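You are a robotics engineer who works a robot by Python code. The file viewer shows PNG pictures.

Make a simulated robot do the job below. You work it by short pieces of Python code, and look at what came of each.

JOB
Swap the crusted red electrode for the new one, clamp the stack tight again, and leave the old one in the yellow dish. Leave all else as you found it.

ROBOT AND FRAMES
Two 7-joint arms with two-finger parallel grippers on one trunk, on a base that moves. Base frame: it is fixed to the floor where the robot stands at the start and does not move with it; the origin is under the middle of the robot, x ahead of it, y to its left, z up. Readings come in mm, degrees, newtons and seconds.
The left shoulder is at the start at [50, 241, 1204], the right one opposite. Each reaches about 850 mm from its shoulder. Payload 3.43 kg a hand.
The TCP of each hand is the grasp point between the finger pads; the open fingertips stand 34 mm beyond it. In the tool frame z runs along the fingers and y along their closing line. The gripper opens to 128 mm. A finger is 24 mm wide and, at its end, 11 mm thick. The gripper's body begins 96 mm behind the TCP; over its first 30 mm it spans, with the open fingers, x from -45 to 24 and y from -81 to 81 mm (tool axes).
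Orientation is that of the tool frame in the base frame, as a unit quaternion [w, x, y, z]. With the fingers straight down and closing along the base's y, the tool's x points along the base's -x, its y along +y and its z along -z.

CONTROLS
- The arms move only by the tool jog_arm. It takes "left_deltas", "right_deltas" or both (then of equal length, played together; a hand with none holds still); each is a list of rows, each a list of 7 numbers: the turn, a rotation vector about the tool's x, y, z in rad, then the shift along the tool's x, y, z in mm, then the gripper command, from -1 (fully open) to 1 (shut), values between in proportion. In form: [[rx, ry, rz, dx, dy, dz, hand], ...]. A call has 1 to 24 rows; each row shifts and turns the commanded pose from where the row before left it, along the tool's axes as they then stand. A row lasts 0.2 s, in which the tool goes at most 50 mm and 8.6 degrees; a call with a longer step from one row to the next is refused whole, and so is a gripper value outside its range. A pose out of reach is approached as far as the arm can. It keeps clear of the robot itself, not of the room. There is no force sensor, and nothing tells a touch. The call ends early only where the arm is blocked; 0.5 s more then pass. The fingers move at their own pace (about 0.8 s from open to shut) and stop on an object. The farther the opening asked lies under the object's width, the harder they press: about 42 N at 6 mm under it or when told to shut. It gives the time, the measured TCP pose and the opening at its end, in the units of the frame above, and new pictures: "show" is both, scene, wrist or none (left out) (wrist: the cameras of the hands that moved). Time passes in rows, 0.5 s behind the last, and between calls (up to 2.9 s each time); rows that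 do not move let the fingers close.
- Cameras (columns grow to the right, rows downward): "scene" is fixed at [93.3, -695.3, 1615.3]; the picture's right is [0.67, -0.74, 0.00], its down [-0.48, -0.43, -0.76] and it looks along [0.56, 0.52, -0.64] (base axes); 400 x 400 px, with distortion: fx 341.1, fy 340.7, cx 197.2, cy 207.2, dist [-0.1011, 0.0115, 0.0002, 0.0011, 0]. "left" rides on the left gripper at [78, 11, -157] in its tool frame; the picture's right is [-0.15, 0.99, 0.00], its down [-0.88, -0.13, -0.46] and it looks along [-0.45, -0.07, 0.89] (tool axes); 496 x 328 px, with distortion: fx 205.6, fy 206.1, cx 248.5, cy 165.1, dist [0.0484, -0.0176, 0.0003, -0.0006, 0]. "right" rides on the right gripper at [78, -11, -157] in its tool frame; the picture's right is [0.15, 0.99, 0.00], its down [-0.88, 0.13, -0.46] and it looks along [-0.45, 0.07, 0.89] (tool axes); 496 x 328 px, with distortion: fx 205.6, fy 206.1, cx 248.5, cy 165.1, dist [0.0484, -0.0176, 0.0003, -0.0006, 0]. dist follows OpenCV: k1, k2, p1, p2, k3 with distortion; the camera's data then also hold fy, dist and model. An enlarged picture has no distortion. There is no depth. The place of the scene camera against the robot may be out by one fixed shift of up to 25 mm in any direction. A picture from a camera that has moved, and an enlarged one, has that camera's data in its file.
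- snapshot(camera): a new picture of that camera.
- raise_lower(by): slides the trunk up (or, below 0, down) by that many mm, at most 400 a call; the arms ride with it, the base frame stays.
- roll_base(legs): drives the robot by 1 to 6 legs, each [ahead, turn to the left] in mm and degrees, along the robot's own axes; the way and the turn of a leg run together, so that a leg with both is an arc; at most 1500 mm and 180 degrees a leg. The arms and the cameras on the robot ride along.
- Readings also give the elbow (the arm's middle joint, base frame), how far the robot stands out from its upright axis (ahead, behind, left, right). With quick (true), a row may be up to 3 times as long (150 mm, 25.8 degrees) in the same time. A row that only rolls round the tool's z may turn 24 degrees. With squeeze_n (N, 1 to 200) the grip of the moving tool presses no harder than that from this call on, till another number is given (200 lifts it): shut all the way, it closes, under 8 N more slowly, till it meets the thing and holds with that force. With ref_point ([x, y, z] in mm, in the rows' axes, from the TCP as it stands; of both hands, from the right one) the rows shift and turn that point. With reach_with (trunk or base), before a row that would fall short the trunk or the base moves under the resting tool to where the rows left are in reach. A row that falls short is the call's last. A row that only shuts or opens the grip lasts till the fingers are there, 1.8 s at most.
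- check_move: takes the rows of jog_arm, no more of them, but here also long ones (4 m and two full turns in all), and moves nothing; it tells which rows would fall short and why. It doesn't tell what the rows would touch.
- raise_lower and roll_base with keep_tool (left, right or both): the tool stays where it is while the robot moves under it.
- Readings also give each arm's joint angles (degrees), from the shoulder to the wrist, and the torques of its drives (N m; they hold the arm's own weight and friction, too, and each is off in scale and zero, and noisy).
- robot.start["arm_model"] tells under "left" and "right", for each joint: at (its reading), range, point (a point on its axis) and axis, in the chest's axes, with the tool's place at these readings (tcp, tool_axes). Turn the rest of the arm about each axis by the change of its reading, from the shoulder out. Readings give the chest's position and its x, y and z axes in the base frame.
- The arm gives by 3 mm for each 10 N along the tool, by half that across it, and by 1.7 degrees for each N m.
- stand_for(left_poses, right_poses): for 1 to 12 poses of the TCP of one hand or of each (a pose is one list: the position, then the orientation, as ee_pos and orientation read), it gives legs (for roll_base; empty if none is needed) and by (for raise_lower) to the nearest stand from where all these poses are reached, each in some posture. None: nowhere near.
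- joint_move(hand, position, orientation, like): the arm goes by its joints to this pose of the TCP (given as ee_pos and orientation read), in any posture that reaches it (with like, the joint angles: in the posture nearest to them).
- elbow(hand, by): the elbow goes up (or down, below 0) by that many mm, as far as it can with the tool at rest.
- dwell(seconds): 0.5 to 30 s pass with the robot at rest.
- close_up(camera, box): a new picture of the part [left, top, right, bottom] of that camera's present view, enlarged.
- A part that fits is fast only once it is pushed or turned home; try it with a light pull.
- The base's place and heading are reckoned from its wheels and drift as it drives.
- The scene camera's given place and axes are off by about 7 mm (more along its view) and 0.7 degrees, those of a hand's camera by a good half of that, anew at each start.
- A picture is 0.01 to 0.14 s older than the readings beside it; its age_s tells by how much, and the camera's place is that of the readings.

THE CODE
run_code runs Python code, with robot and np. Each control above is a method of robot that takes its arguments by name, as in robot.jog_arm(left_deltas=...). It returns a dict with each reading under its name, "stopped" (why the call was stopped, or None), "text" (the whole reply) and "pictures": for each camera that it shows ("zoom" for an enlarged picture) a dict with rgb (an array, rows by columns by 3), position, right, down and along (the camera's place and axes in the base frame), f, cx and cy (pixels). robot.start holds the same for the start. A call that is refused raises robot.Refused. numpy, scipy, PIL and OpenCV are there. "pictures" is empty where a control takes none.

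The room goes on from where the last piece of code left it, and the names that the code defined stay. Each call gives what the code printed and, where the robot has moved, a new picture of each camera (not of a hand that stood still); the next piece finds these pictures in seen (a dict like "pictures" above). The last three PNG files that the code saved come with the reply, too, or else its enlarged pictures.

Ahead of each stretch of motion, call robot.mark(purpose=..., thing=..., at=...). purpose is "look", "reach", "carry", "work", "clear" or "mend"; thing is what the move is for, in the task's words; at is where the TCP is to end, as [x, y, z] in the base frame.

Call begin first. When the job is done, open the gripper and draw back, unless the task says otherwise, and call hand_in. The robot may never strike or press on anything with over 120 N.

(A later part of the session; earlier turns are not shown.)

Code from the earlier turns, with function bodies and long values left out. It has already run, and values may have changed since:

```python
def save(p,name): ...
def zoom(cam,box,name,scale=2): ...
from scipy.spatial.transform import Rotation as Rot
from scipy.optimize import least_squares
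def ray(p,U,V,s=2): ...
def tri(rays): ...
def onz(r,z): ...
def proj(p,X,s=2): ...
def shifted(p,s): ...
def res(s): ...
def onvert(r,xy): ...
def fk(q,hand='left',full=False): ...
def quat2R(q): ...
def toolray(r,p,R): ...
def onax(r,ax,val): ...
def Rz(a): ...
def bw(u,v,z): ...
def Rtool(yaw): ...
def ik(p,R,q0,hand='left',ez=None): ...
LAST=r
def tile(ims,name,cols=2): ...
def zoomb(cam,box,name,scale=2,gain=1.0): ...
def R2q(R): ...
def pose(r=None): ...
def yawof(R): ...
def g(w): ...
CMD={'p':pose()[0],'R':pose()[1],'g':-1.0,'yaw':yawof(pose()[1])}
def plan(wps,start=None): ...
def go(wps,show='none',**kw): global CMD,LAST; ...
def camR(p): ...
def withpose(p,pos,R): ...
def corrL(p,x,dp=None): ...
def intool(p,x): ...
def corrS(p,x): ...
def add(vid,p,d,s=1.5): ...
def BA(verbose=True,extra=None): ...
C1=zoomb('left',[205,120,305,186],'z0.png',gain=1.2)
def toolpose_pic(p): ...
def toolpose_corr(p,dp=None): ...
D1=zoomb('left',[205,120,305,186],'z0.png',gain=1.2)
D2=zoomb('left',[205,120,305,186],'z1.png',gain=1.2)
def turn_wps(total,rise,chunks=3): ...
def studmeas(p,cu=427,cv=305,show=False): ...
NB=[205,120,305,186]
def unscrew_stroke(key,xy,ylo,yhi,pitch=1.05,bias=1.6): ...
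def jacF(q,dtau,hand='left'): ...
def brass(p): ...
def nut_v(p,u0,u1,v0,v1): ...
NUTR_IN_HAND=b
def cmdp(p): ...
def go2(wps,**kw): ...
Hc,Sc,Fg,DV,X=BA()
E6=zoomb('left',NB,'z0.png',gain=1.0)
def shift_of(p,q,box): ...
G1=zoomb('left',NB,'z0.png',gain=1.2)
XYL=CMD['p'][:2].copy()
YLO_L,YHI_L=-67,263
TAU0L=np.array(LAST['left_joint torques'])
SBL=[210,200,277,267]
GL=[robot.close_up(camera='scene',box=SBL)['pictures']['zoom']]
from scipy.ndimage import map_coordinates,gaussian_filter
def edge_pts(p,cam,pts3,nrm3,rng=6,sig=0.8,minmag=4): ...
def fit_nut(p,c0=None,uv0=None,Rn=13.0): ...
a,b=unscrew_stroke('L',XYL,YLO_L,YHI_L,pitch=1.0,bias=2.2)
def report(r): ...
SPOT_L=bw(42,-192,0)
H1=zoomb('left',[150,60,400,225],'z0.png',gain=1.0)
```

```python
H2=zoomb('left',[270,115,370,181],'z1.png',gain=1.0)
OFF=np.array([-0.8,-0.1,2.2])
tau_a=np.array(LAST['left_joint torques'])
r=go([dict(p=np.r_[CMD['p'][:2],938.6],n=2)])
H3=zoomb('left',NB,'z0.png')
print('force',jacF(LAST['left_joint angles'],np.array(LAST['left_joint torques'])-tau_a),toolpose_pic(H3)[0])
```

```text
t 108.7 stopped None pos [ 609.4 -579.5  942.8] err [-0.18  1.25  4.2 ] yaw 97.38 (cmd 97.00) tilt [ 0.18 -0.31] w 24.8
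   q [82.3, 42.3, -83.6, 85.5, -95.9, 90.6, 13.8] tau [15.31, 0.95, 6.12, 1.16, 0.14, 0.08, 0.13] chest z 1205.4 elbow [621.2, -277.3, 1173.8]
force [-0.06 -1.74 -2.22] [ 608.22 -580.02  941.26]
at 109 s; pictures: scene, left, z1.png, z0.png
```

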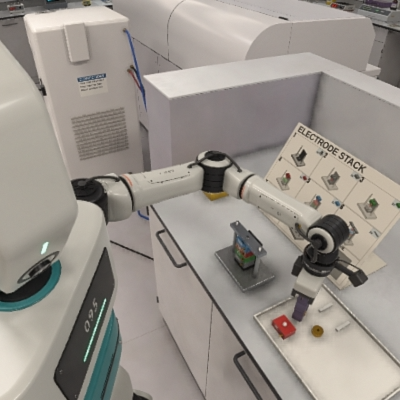

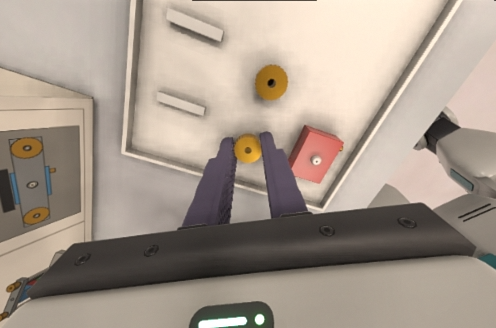

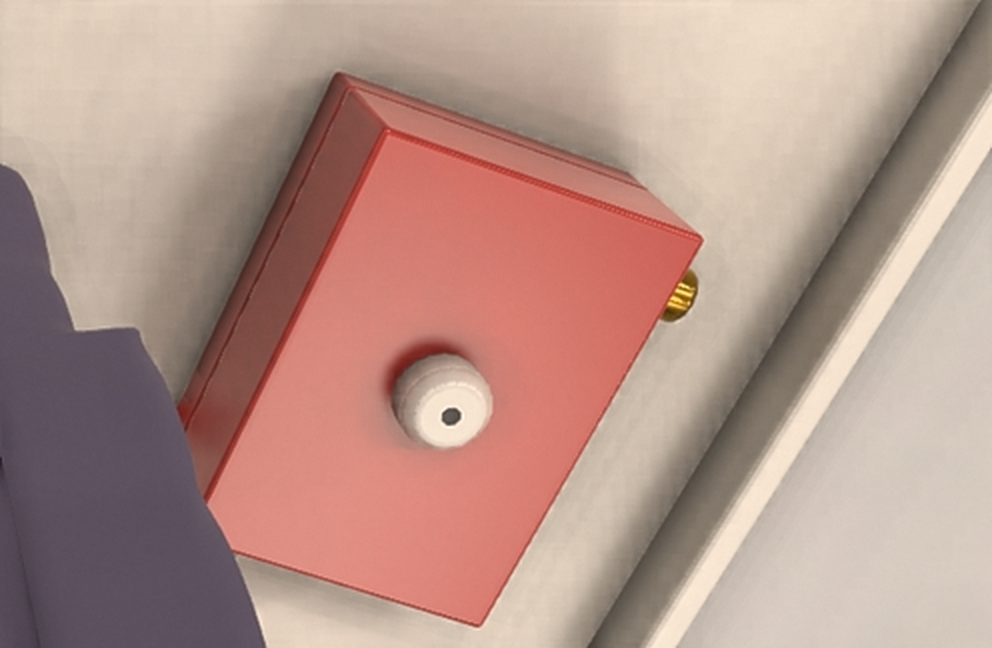

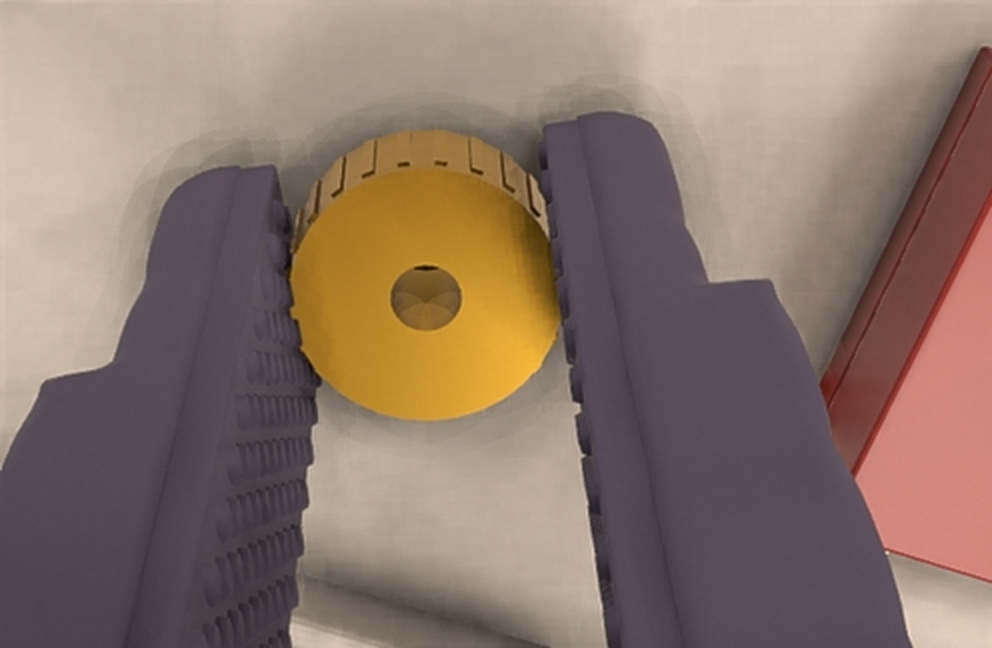

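```python
NUTL_SPOT_TRUE=toolpose_pic(H3)[0][:2].copy();NUTL_SPOT_CMD=CMD['p'][:2]+OFF[:2]
robot.mark(purpose='clear',thing='left clamp nut',at=[609,-581,975])
r=go([dict(p=CMD['p']+[0,0,0.8],g=g(40),n=1,hold=1),dict(p=CMD['p']+[0,0,35],n=2)])
H4=zoomb('left',[205,45,355,185],'z1.png',gain=1.0)
robot.mark(purpose='reach',thing='clamp bar',at=[640,-388,1043])
YB=69.4;BC=(X['nutL']+X['nutR'])/2;BC[2]=0
r=go([dict(p=cmdp(bw(32,-160,1060)),yaw=88,n=3),dict(p=cmdp(bw(16,-80,1088)),yaw=76,n=3),dict(p=cmdp(BC+[0,0,1080]),yaw=YB,n=3),dict(p=cmdp(BC+[0,0,1060]),n=2)])
I1=zoomb('left',[170,60,330,220],'z0.png',gain=1.1)
I2=zoomb('scene',[210,205,287,282],'z2.png')
print(toolpose_pic(I1)[0]-CMD['p'],toolpose_pic(H4)[0])
```

```text
t 110.4 stopped None pos [ 608.7 -580.3  976.7] err [-0.88  0.45  3.1 ] yaw 97.22 (cmd 97.00) tilt [-0.16 -0.01] w 39.8
   q [85.6, 42.2, -83.0, 85.3, -93.5, 93.8, 13.2] tau [16.0, 0.49, 6.61, 0.64, 0.12, 0.28, 0.03] chest z 1210.4 elbow [624.3, -278.2, 1194.7]
t 113.0 stopped None pos [ 640.1 -385.9 1060.5] err [-0.81  1.95  2.7 ] yaw 69.48 (cmd 69.40) tilt [ 0.32 -0.06] w 39.8
   q [90.6, 76.3, -74.2, 111.5, -84.1, 105.1, -21.1] tau [9.29, -0.41, 6.0, 0.18, 0.07, 0.12, 0.16] chest z 1210.4 elbow [615.1, -95.6, 1211.7]
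[-3.3   0.55  3.28] [ 608.05 -581.85  975.94]
at 113 s; pictures: scene, left, z1.png, z0.png, z2.png
```

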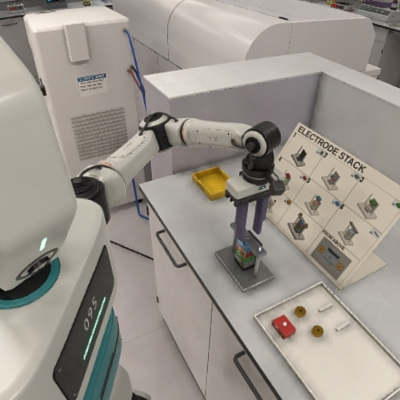

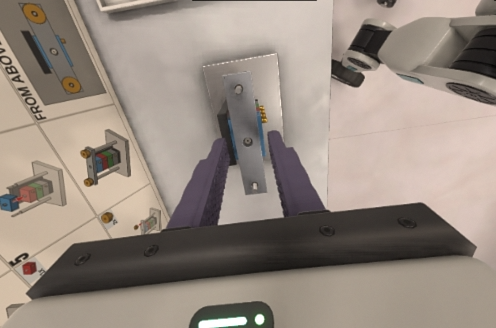

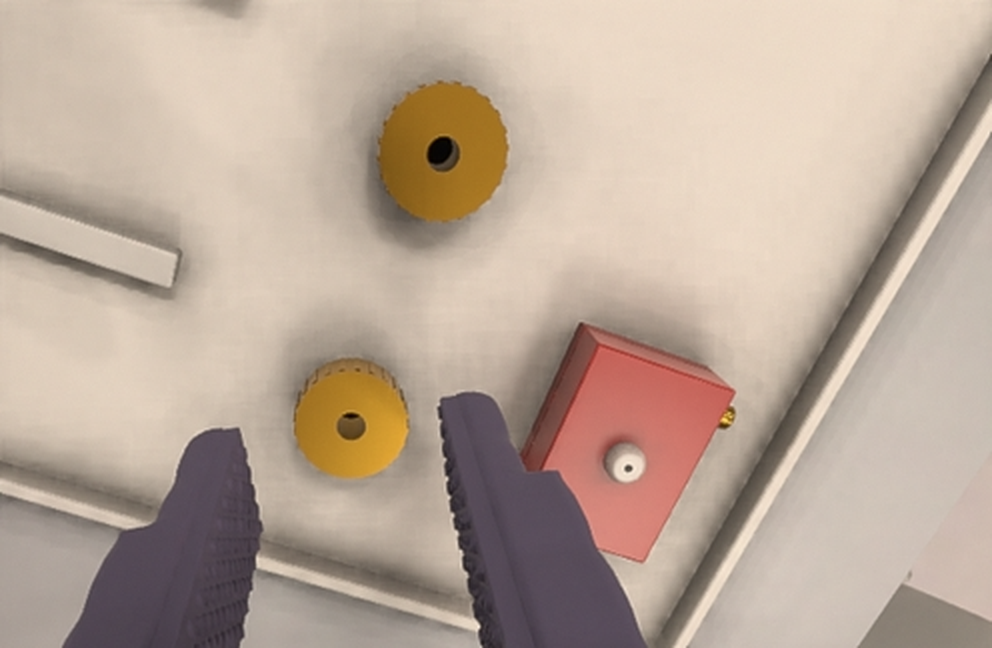

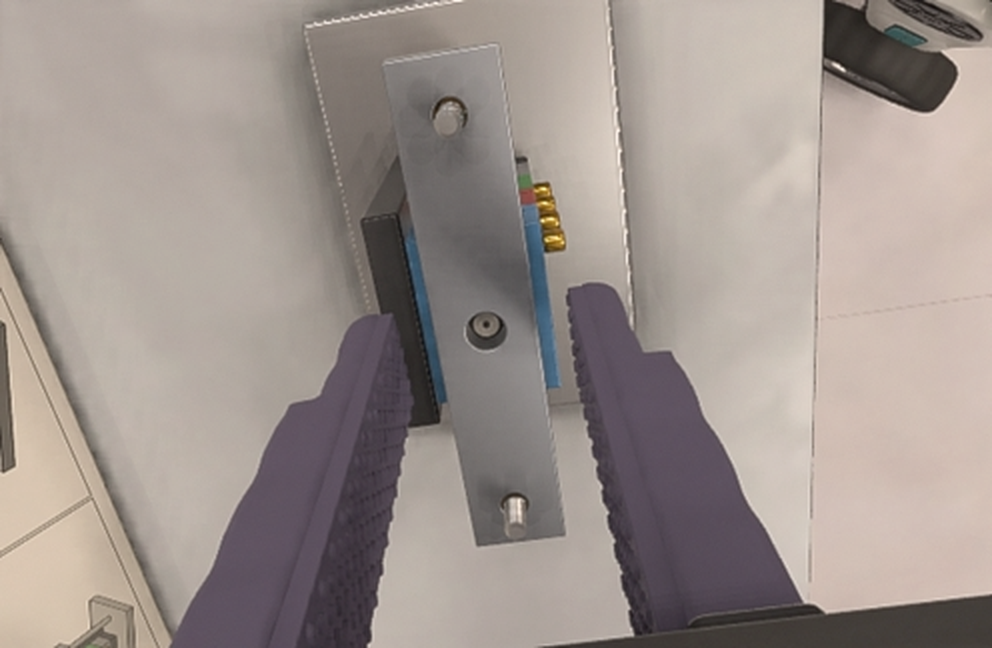

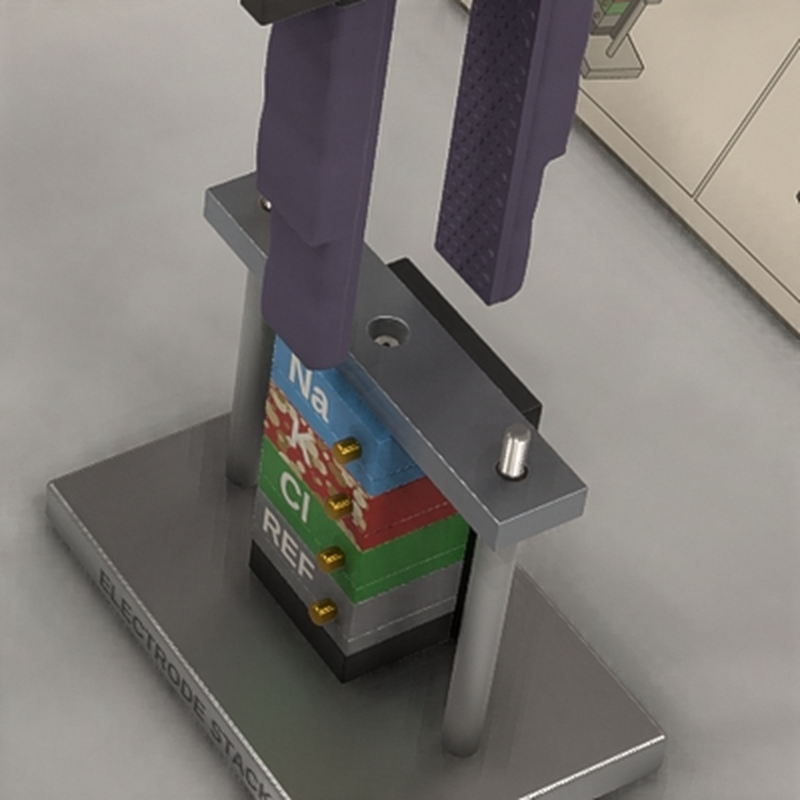

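```python
def pnp(p,d,Xs=None,sig=1.5,verbose=True,p0=None):
    Xs=Xs or X;cam=intool(p,Hc);p0=CMD['p']+OFF if p0 is None else p0;R0=Rtool(CMD['yaw'])
    def f(x):
        R=Rot.from_rotvec(np.radians(x[3:])).as_matrix()@R0;e=[]
        for k,uv in d.items(): e+=list((proj(cam,R.T@(Xs[k]-p0-x[:3]))-uv)/sig)
        return np.r_[e,x[:3]/3,x[3:]/[0.2,0.2,0.4]]
    s=least_squares(f,np.zeros(6),loss='soft_l1',f_scale=2)
    sd=np.sqrt(np.diag(np.linalg.inv(s.jac.T@s.jac)))
    R=Rot.from_rotvec(np.radians(s.x[3:])).as_matrix()@R0
    if verbose: print('pnp pos',p0+s.x[:3],'minus cmd',p0+s.x[:3]-CMD['p'],'rot',s.x[3:],'sd',sd,'\n  res',np.round(s.fun[:-6]*sig,1))
    return p0+s.x[:3],R
dI=dict(barFRt=(498,44),barBRt=(385,61),barFLt=(565,536),hole=(486,331),plBR=(305,26),wallBR=(361,220),wallFL=(439,423),naFL=(559,385),naFR=(543,223))
pt,Rt=pnp(I1,dI)
print('bar centre in tool',Rt.T@(np.r_[BC[:2],1016]-pt))
I3=zoomb('left',[200,62,290,122],'z0.png',gain=1.1)
I4=zoomb('left',[205,125,315,198],'z1.png',gain=1.1)
```

```text
pnp pos [ 639.86 -387.82 1060.96] minus cmd [-1.05  0.03  3.16] rot [ 0.1   0.07 -0.05] sd [0.23 0.24 0.6  0.16 0.17 0.15] 
  res [ 0.7 -0.7  0.5  0.5 -0.1 -0.3  0.4  0.4  1.4  0.1 -1.4  0.   0.5 -0.2  1.   2.  -4.8 -1.4]
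bar centre in tool [ 0.09 -0.36 44.96]
at 113 s; pictures: z0.png, z1.png
```

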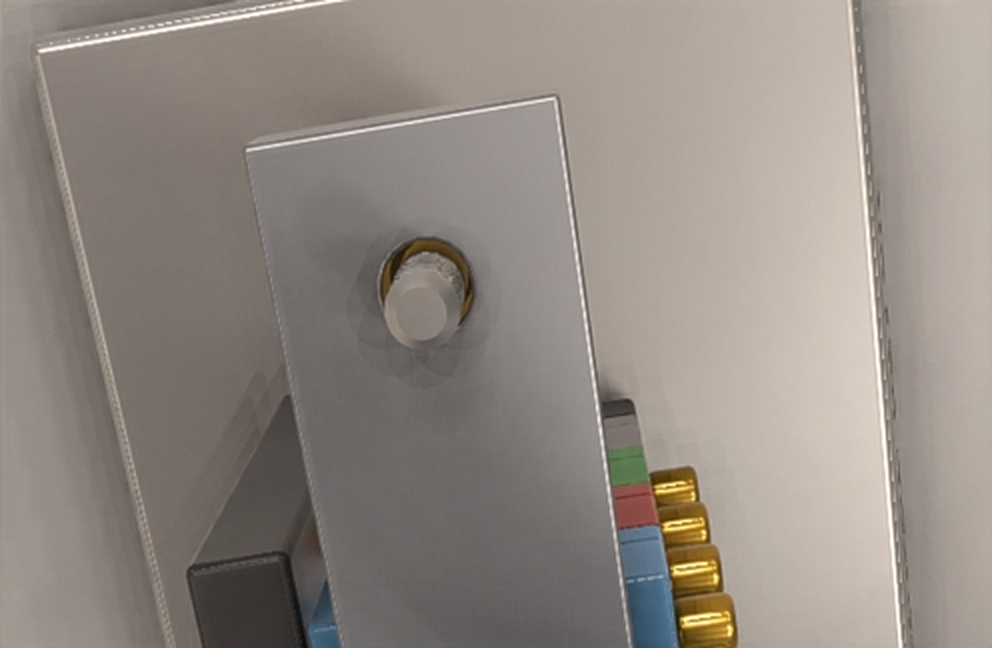

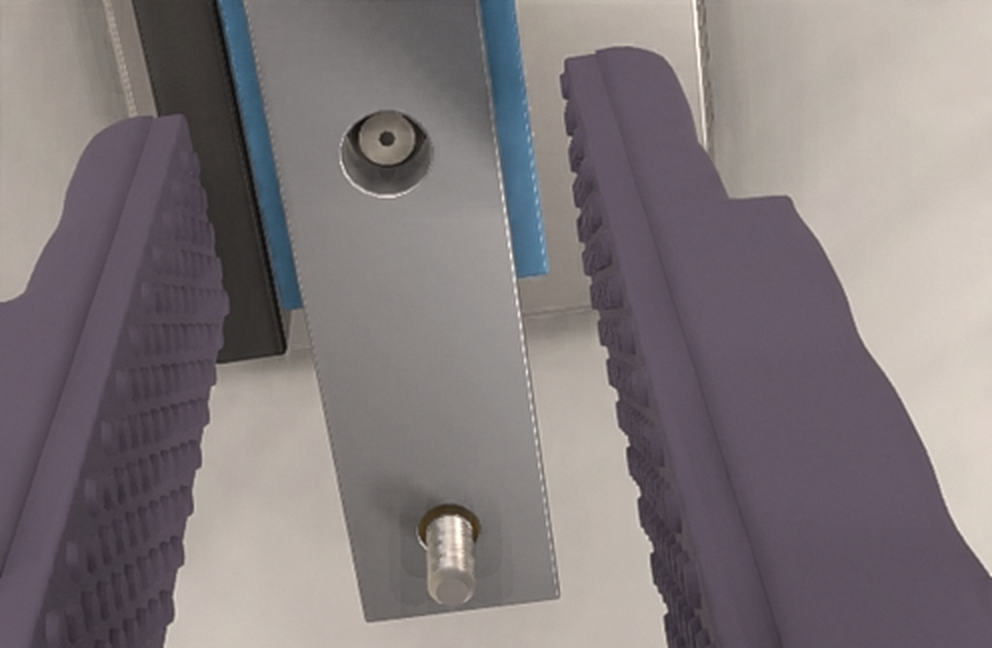

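```python
OFF=np.array([-1.0,0.0,2.9])
r=go([dict(p=CMD['p']+CMD['R']@[0.1,-0.25,18.3],n=3,g=g(36)),dict(g=1.0,n=1,hold=1)])
BAR_GRIP_CMD=CMD['p'].copy();BAR_GRIP_READ=pose()[0]
J1=zoomb('left',[170,60,330,220],'z0.png',gain=1.1)
J2=zoomb('scene',[210,205,287,282],'z2.png')
J3=robot.close_up(camera='left',box=[200,62,290,122])['pictures']['zoom']
J4=zoomb('left',[205,135,315,208],'z1.png',gain=1.1)
```

```text
t 114.5 stopped None pos [ 639.2 -387.4 1042.7] err [-1.91  0.64  3.2 ] yaw 69.38 (cmd 69.40) tilt [0. 0.] w 25.5
   q [87.5, 76.7, -73.3, 111.8, -85.2, 103.4, -21.5] tau [9.84, 1.02, 6.08, 0.1, 0.09, 0.16, 0.07] chest z 1205.2 elbow [615.2, -97.0, 1208.8]
at 115 s; pictures: scene, left, z0.png, z2.png, z1.png
```

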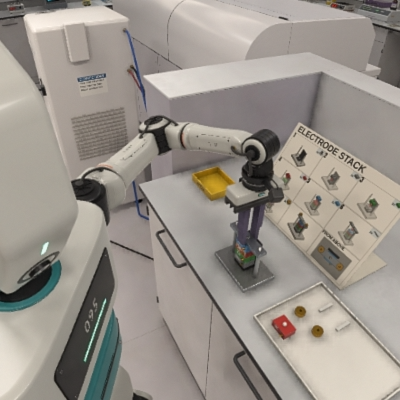

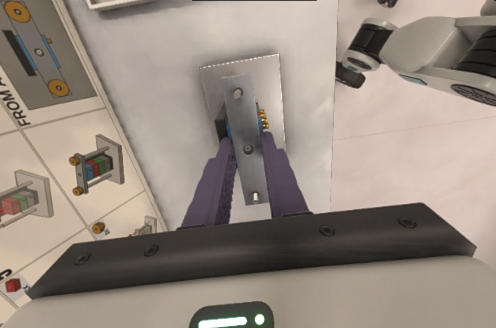

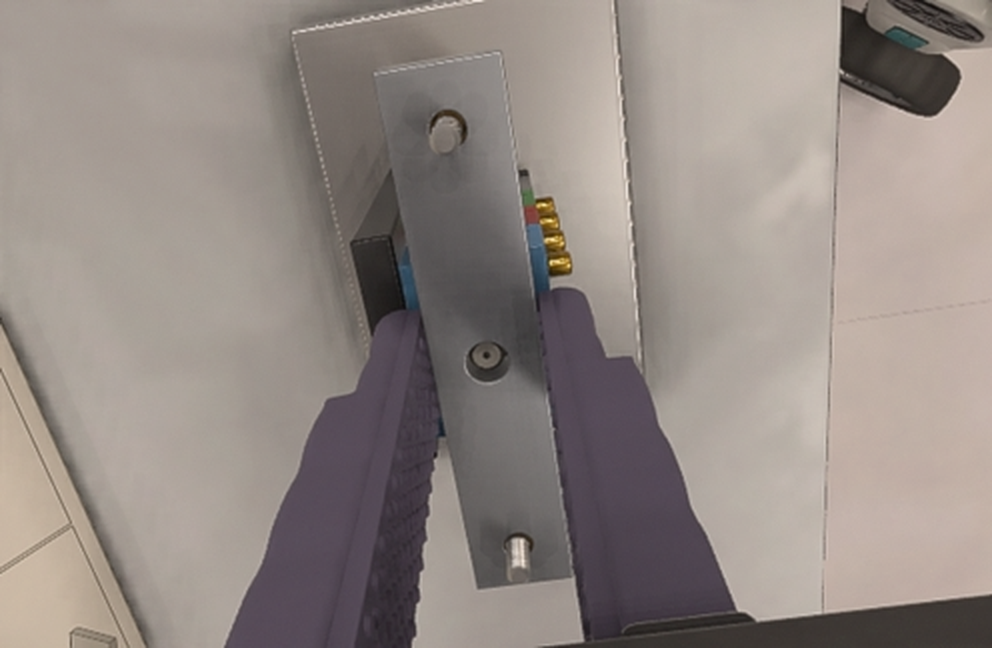

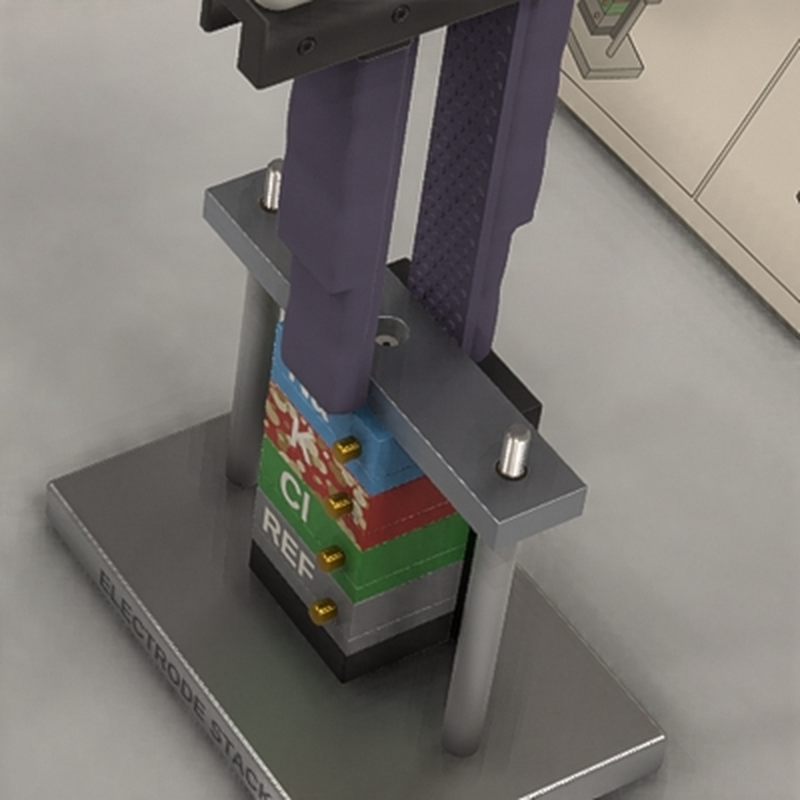

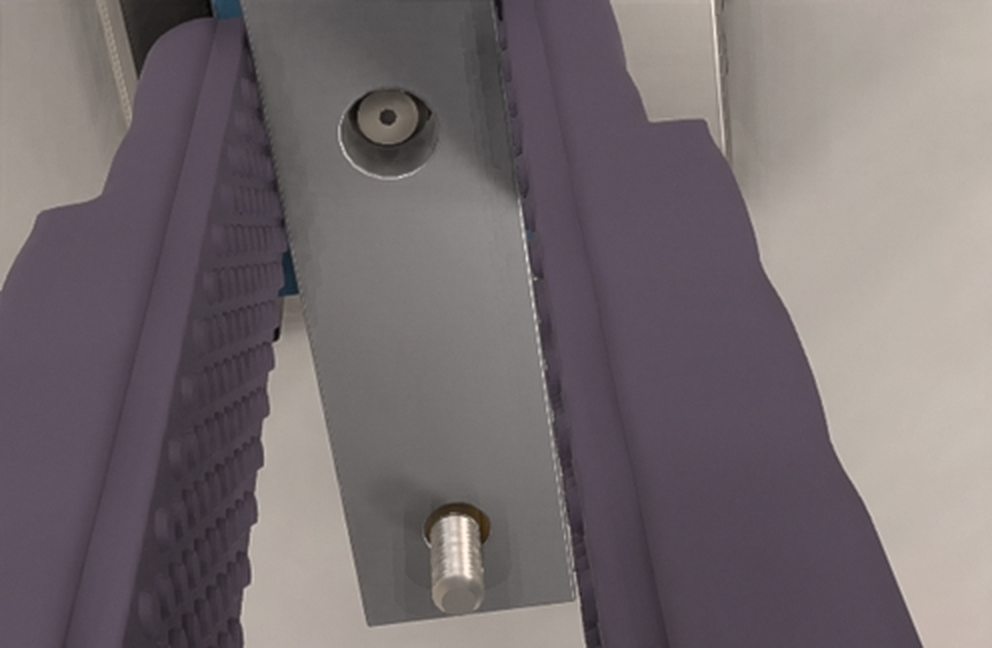

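```python
REST=bw(108.7,-241.2,0)
robot.mark(purpose='carry',thing='clamp bar to its rests in the tray',at=[REST[0],REST[1],947])
r=go([dict(p=CMD['p']+[0,0,4],n=2),dict(p=CMD['p']+[0,0,29],n=4)])
BAR_UP_CMD=CMD['p'].copy()
K1=zoomb('left',[170,60,330,220],'z0.png',gain=1.1)
K2=zoomb('scene',[210,205,287,282],'z2.png')
K3=robot.close_up(camera='left',box=[200,62,290,122])['pictures']['zoom']
K4=zoomb('left',[205,135,315,208],'z1.png',gain=1.1)
K5=robot.snapshot(camera='left')['pictures']['left']
```

```text
t 116.0 stopped None pos [ 640.3 -386.9 1070.3] err [-0.81  1.14  1.8 ] yaw 69.38 (cmd 69.40) tilt [-0.09 -0.07] w 25.5
   q [90.2, 75.3, -71.0, 110.1, -83.1, 107.8, -21.2] tau [9.81, -0.51, 6.19, 0.02, 0.09, 0.23, 0.11] chest z 1205.2 elbow [616.9, -102.4, 1213.5]
at 116 s; pictures: scene, left, z0.png, z2.png, z1.png
```

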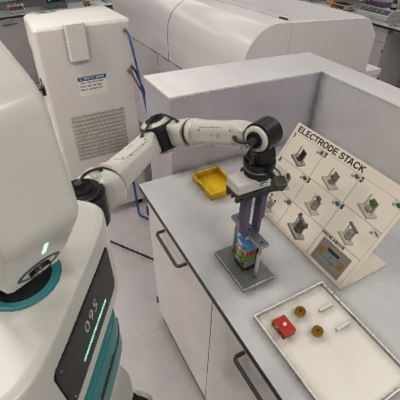

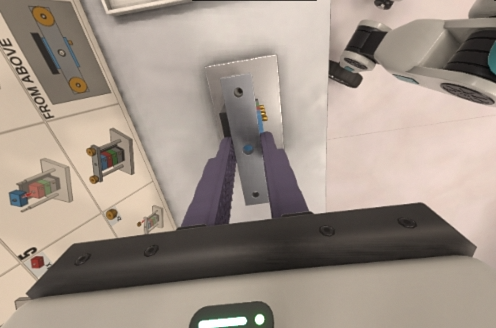

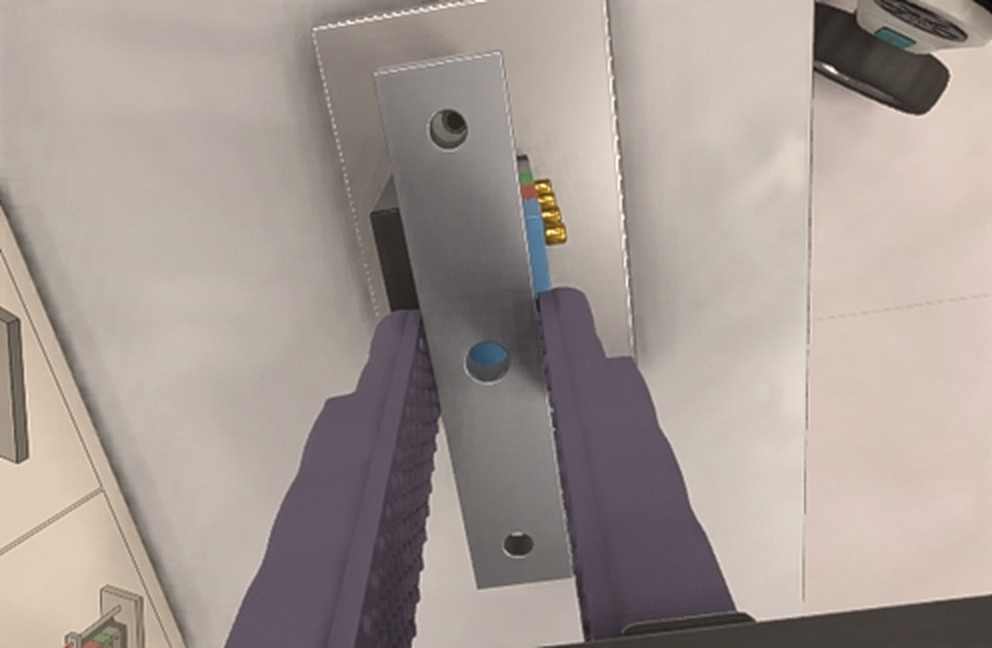

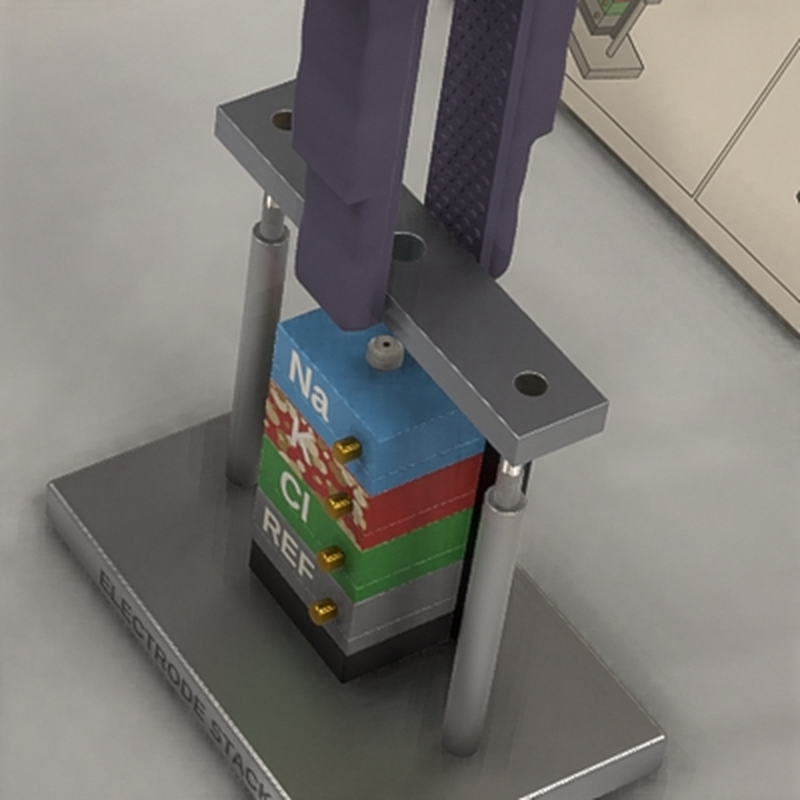

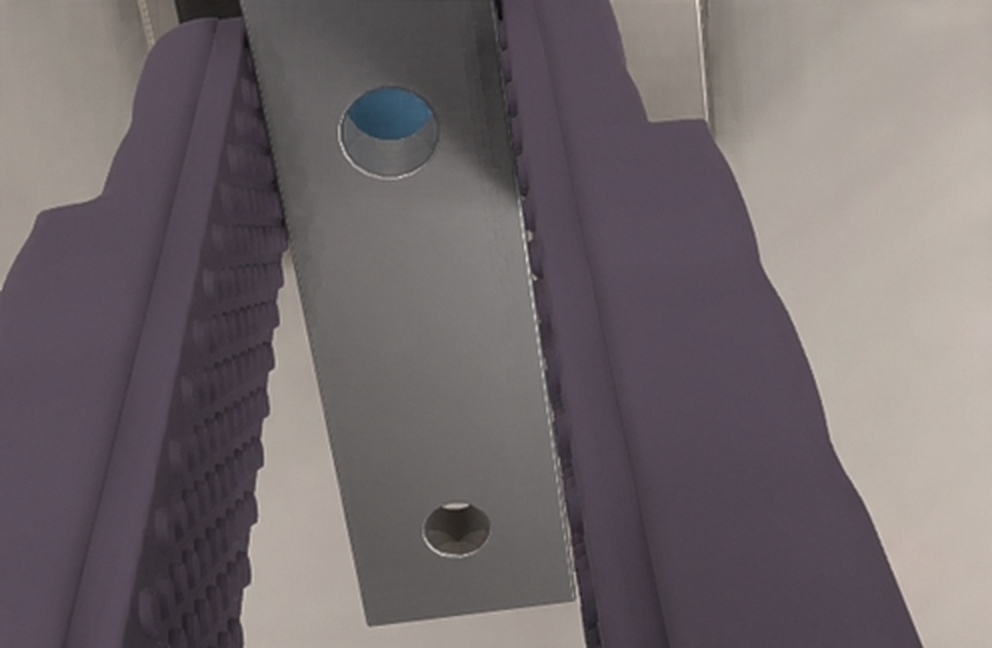

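```python
r=go([dict(p=cmdp(bw(14,-18,1084)),n=1),dict(p=cmdp(bw(70,-150,1078)),n=4),dict(p=cmdp(bw(104,-230,1010)),n=3),dict(p=cmdp(bw(108.7,-241.2,975)),n=2),dict(p=cmdp(bw(108.7,-241.2,956)),n=2)])
L1=zoomb('left',[170,60,330,220],'z0.png',gain=1.0)
L2=zoomb('scene',[285,275,375,365],'z2.png')
print(toolpose_pic(L1)[0]-CMD['p'])
```

```text
t 118.8 stopped None pos [ 658.  -649.1  955. ] err [1.93 0.93 1.9 ] yaw 69.38 (cmd 69.40) tilt [0. 0.] w 25.5
   q [85.7, 27.1, -83.7, 55.2, -95.6, 91.3, -29.4] tau [19.32, 1.66, 5.51, 1.01, 0.06, 0.15, 0.17] chest z 1204.6 elbow [593.6, -358.0, 1189.1]
[-2.13  1.02  1.62]
at 119 s; pictures: scene, left, z0.png, z2.png
```

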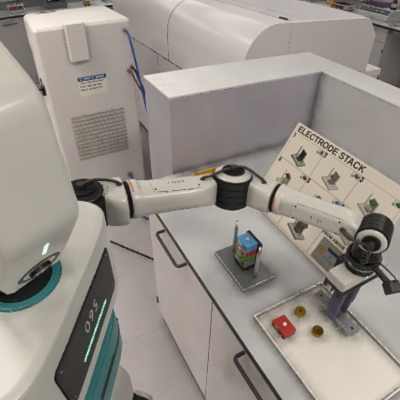

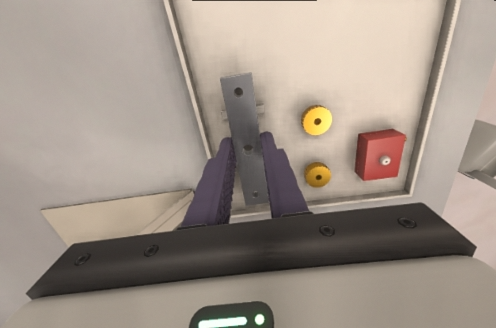

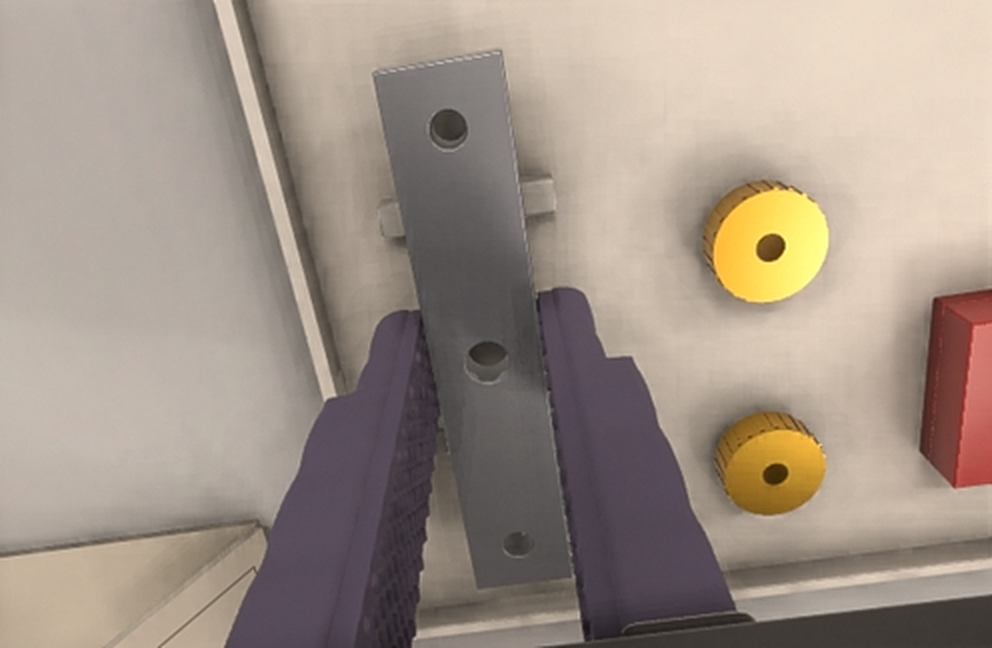

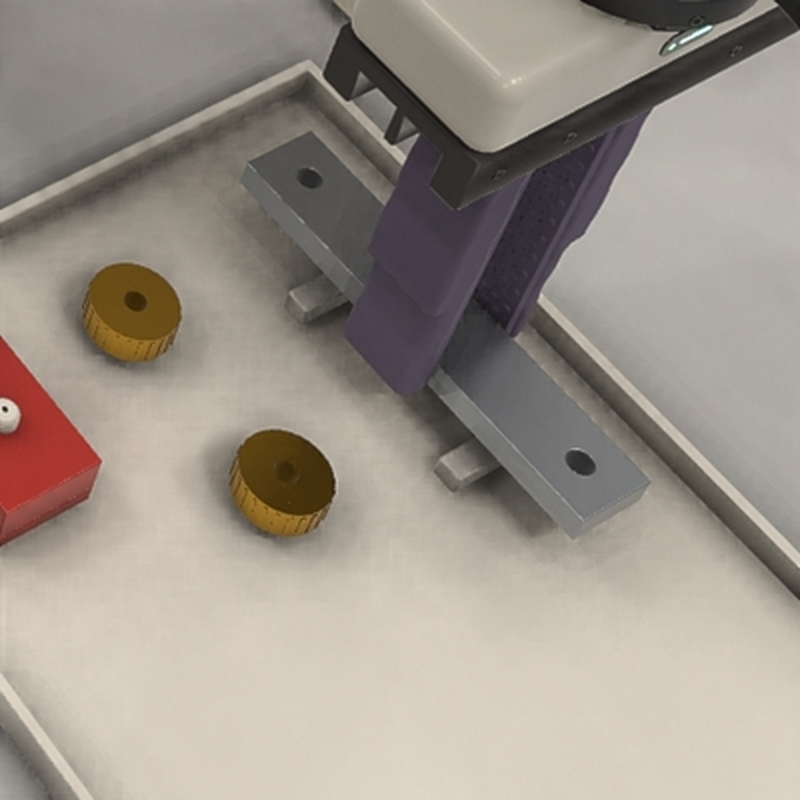

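```python
tau_a=np.array(LAST['left_joint torques']);pa=pose()[0]
r=go([dict(p=CMD['p']+[0,0,-6],n=1),dict(p=CMD['p']+[0,0,-9.6],n=2)])
L3=zoomb('left',[170,60,330,220],'z0.png',gain=1.0)
L4=zoomb('scene',[285,275,375,365],'z1.png')
print('force',jacF(LAST['left_joint angles'],np.array(LAST['left_joint torques'])-tau_a),pose()[0]-pa,toolpose_pic(L3)[0])
sh=shift_of(L2,L4,(520,420,670,550));print(sh,'per mm',proj(corrS(L2,Sc),[640,-700,925])-proj(corrS(L2,Sc),[640,-700,926]))
L5=zoomb('scene',[215,210,282,277],'z2.png')
```

```text
t 119.7 stopped None pos [ 656.4 -648.4  947. ] err [0.33 1.63 3.5 ] yaw 69.38 (cmd 69.40) tilt [0. 0.] w 25.5
   q [85.0, 26.9, -83.9, 54.9, -95.8, 90.5, -29.4] tau [17.55, 0.46, 4.91, 0.31, 0.06, 0.05, 0.0] chest z 1204.6 elbow [589.8, -356.1, 1183.6]
force [ 1.89 -1.26 -4.12] [-1.6  0.7 -8. ] [ 655.92 -649.48  946.13]
(array([26., 26.]), 0.743186891078949) per mm [-1.14  1.95]
at 120 s; pictures: scene, left, z0.png, z1.png, z2.png
```

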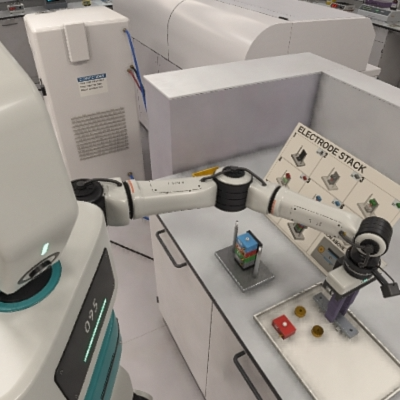

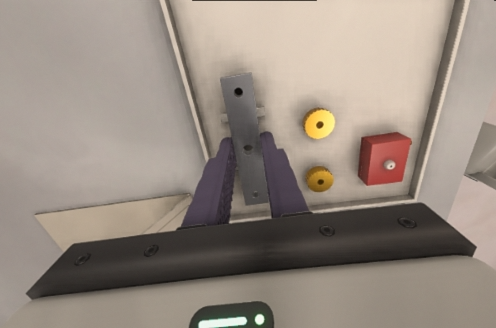

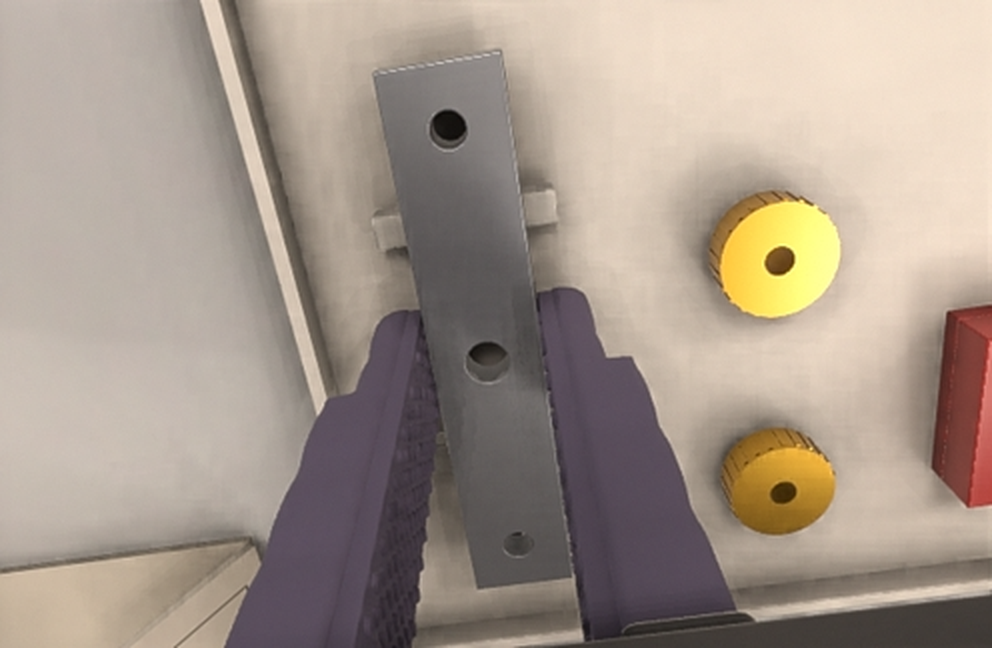

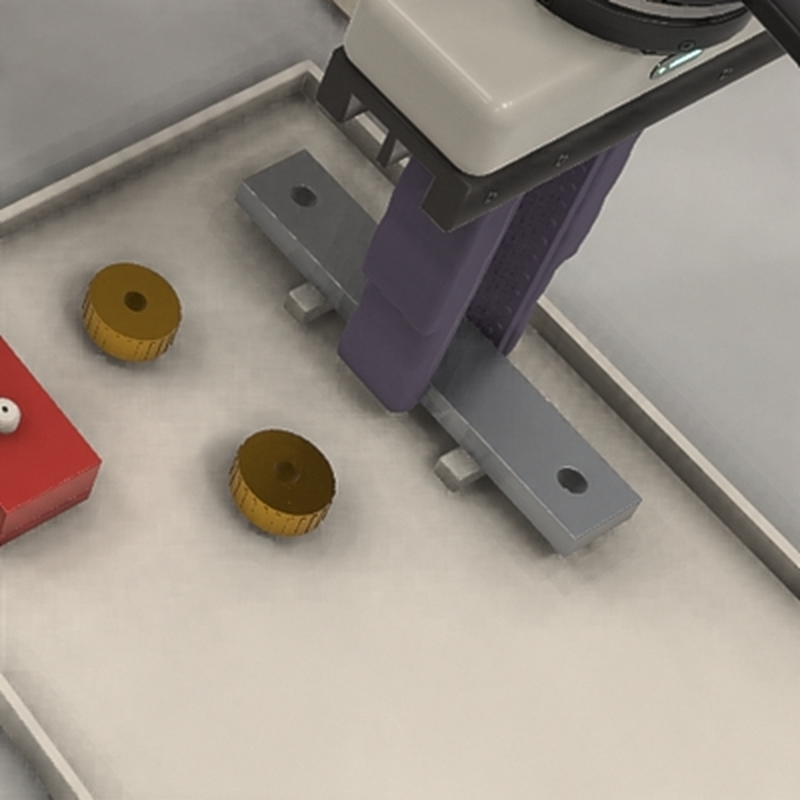

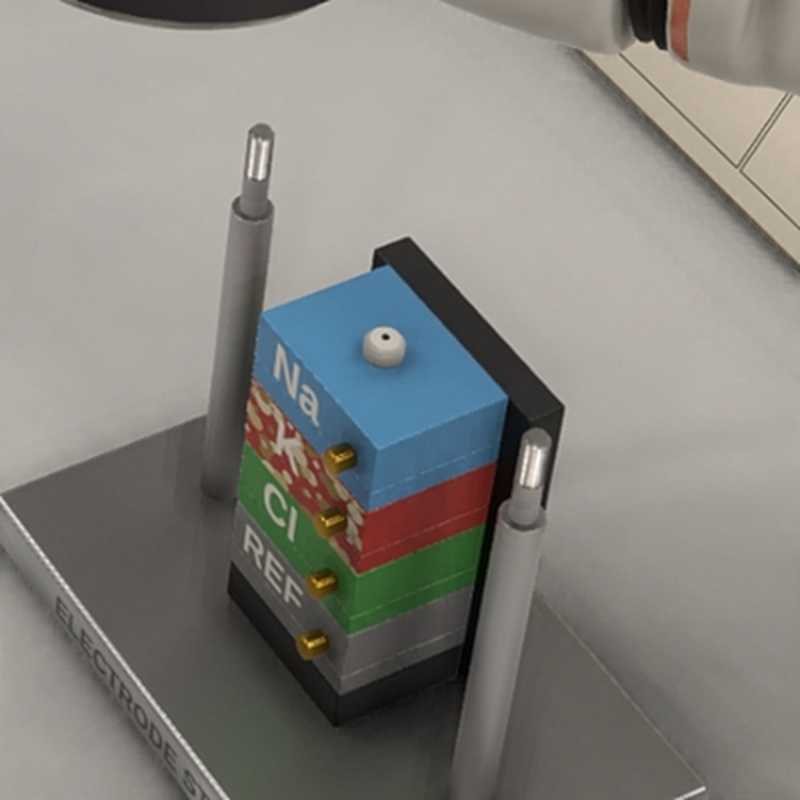

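```python
cs=corrS(L5,Sc)
print('shoulder R',onvert(ray(cs,522,514),X['nutR']),'tip',onvert(ray(cs,538,436),X['nutR']),'dia',np.linalg.norm(onz(ray(cs,498,511),1003)-onz(ray(cs,547,517),1003)),'nipple top',onvert(ray(cs,386,337),X['hole']))
BAR_REST_CMD=CMD['p']+[0,0,1.2]
robot.mark(purpose='clear',thing='clamp bar',at=[657,-649,980])
r=go([dict(p=BAR_REST_CMD,g=g(40),n=1,hold=1),dict(p=BAR_REST_CMD+[0,0,32],n=2)])
M0=zoomb('left',[170,60,330,220],'z1.png',gain=1.0)
YK=-20.6;KC=np.r_[X['hole'][:2],0]
robot.mark(purpose='reach',thing='blue Na electrode',at=[640,-388,1024])
OFF=np.array([-1.0,0.4,2.3])
r=go([dict(p=cmdp(bw(80,-185,1055)),yaw=44.4,n=3,g=g(46)),dict(p=cmdp(bw(35,-80,1088)),yaw=11,n=4,g=g(54)),dict(p=cmdp(KC+[0,0,1082]),yaw=-14,n=3),dict(p=cmdp(KC+[0,0,1068]),yaw=YK,n=1)])
BB=[175,85,325,184]
M1=zoomb('left',BB,'z0.png',gain=1.1)
M2=zoomb('scene',[210,205,287,282],'z2.png')
print(toolpose_pic(M1)[0]-CMD['p'])
```

```text
shoulder R [ 621.62 -435.99 1005.85] tip [ 621.76 -436.27 1029.2 ] dia 10.119947825103615 nipple top [ 640.11 -387.67 1011.26]
t 120.9 stopped None pos [ 656.3 -648.7  979.1] err [0.23 1.33 2.4 ] yaw 69.38 (cmd 69.40) tilt [0. 0.] w 39.4
   q [87.9, 27.3, -83.1, 55.6, -94.9, 93.8, -29.0] tau [18.86, 0.82, 5.29, 0.76, 0.07, 0.24, 0.11] chest z 1204.6 elbow [591.3, -355.4, 1197.7]
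t 123.6 stopped None pos [ 639.7 -386.  1068.3] err [-1.44  2.14  2.6 ] yaw -20.62 (cmd -20.60) tilt [ 0.11 -0.02] w 54.7
   q [91.6, 75.6, -73.2, 110.4, -83.0, 107.0, -111.4] tau [9.51, -0.44, 6.2, -0.35, 0.13, 0.28, 0.05] chest z 1204.6 elbow [615.5, -101.7, 1214.5]
[-1.71  0.25  1.53]
at 124 s; pictures: scene, left, z1.png, z0.png, z2.png
```

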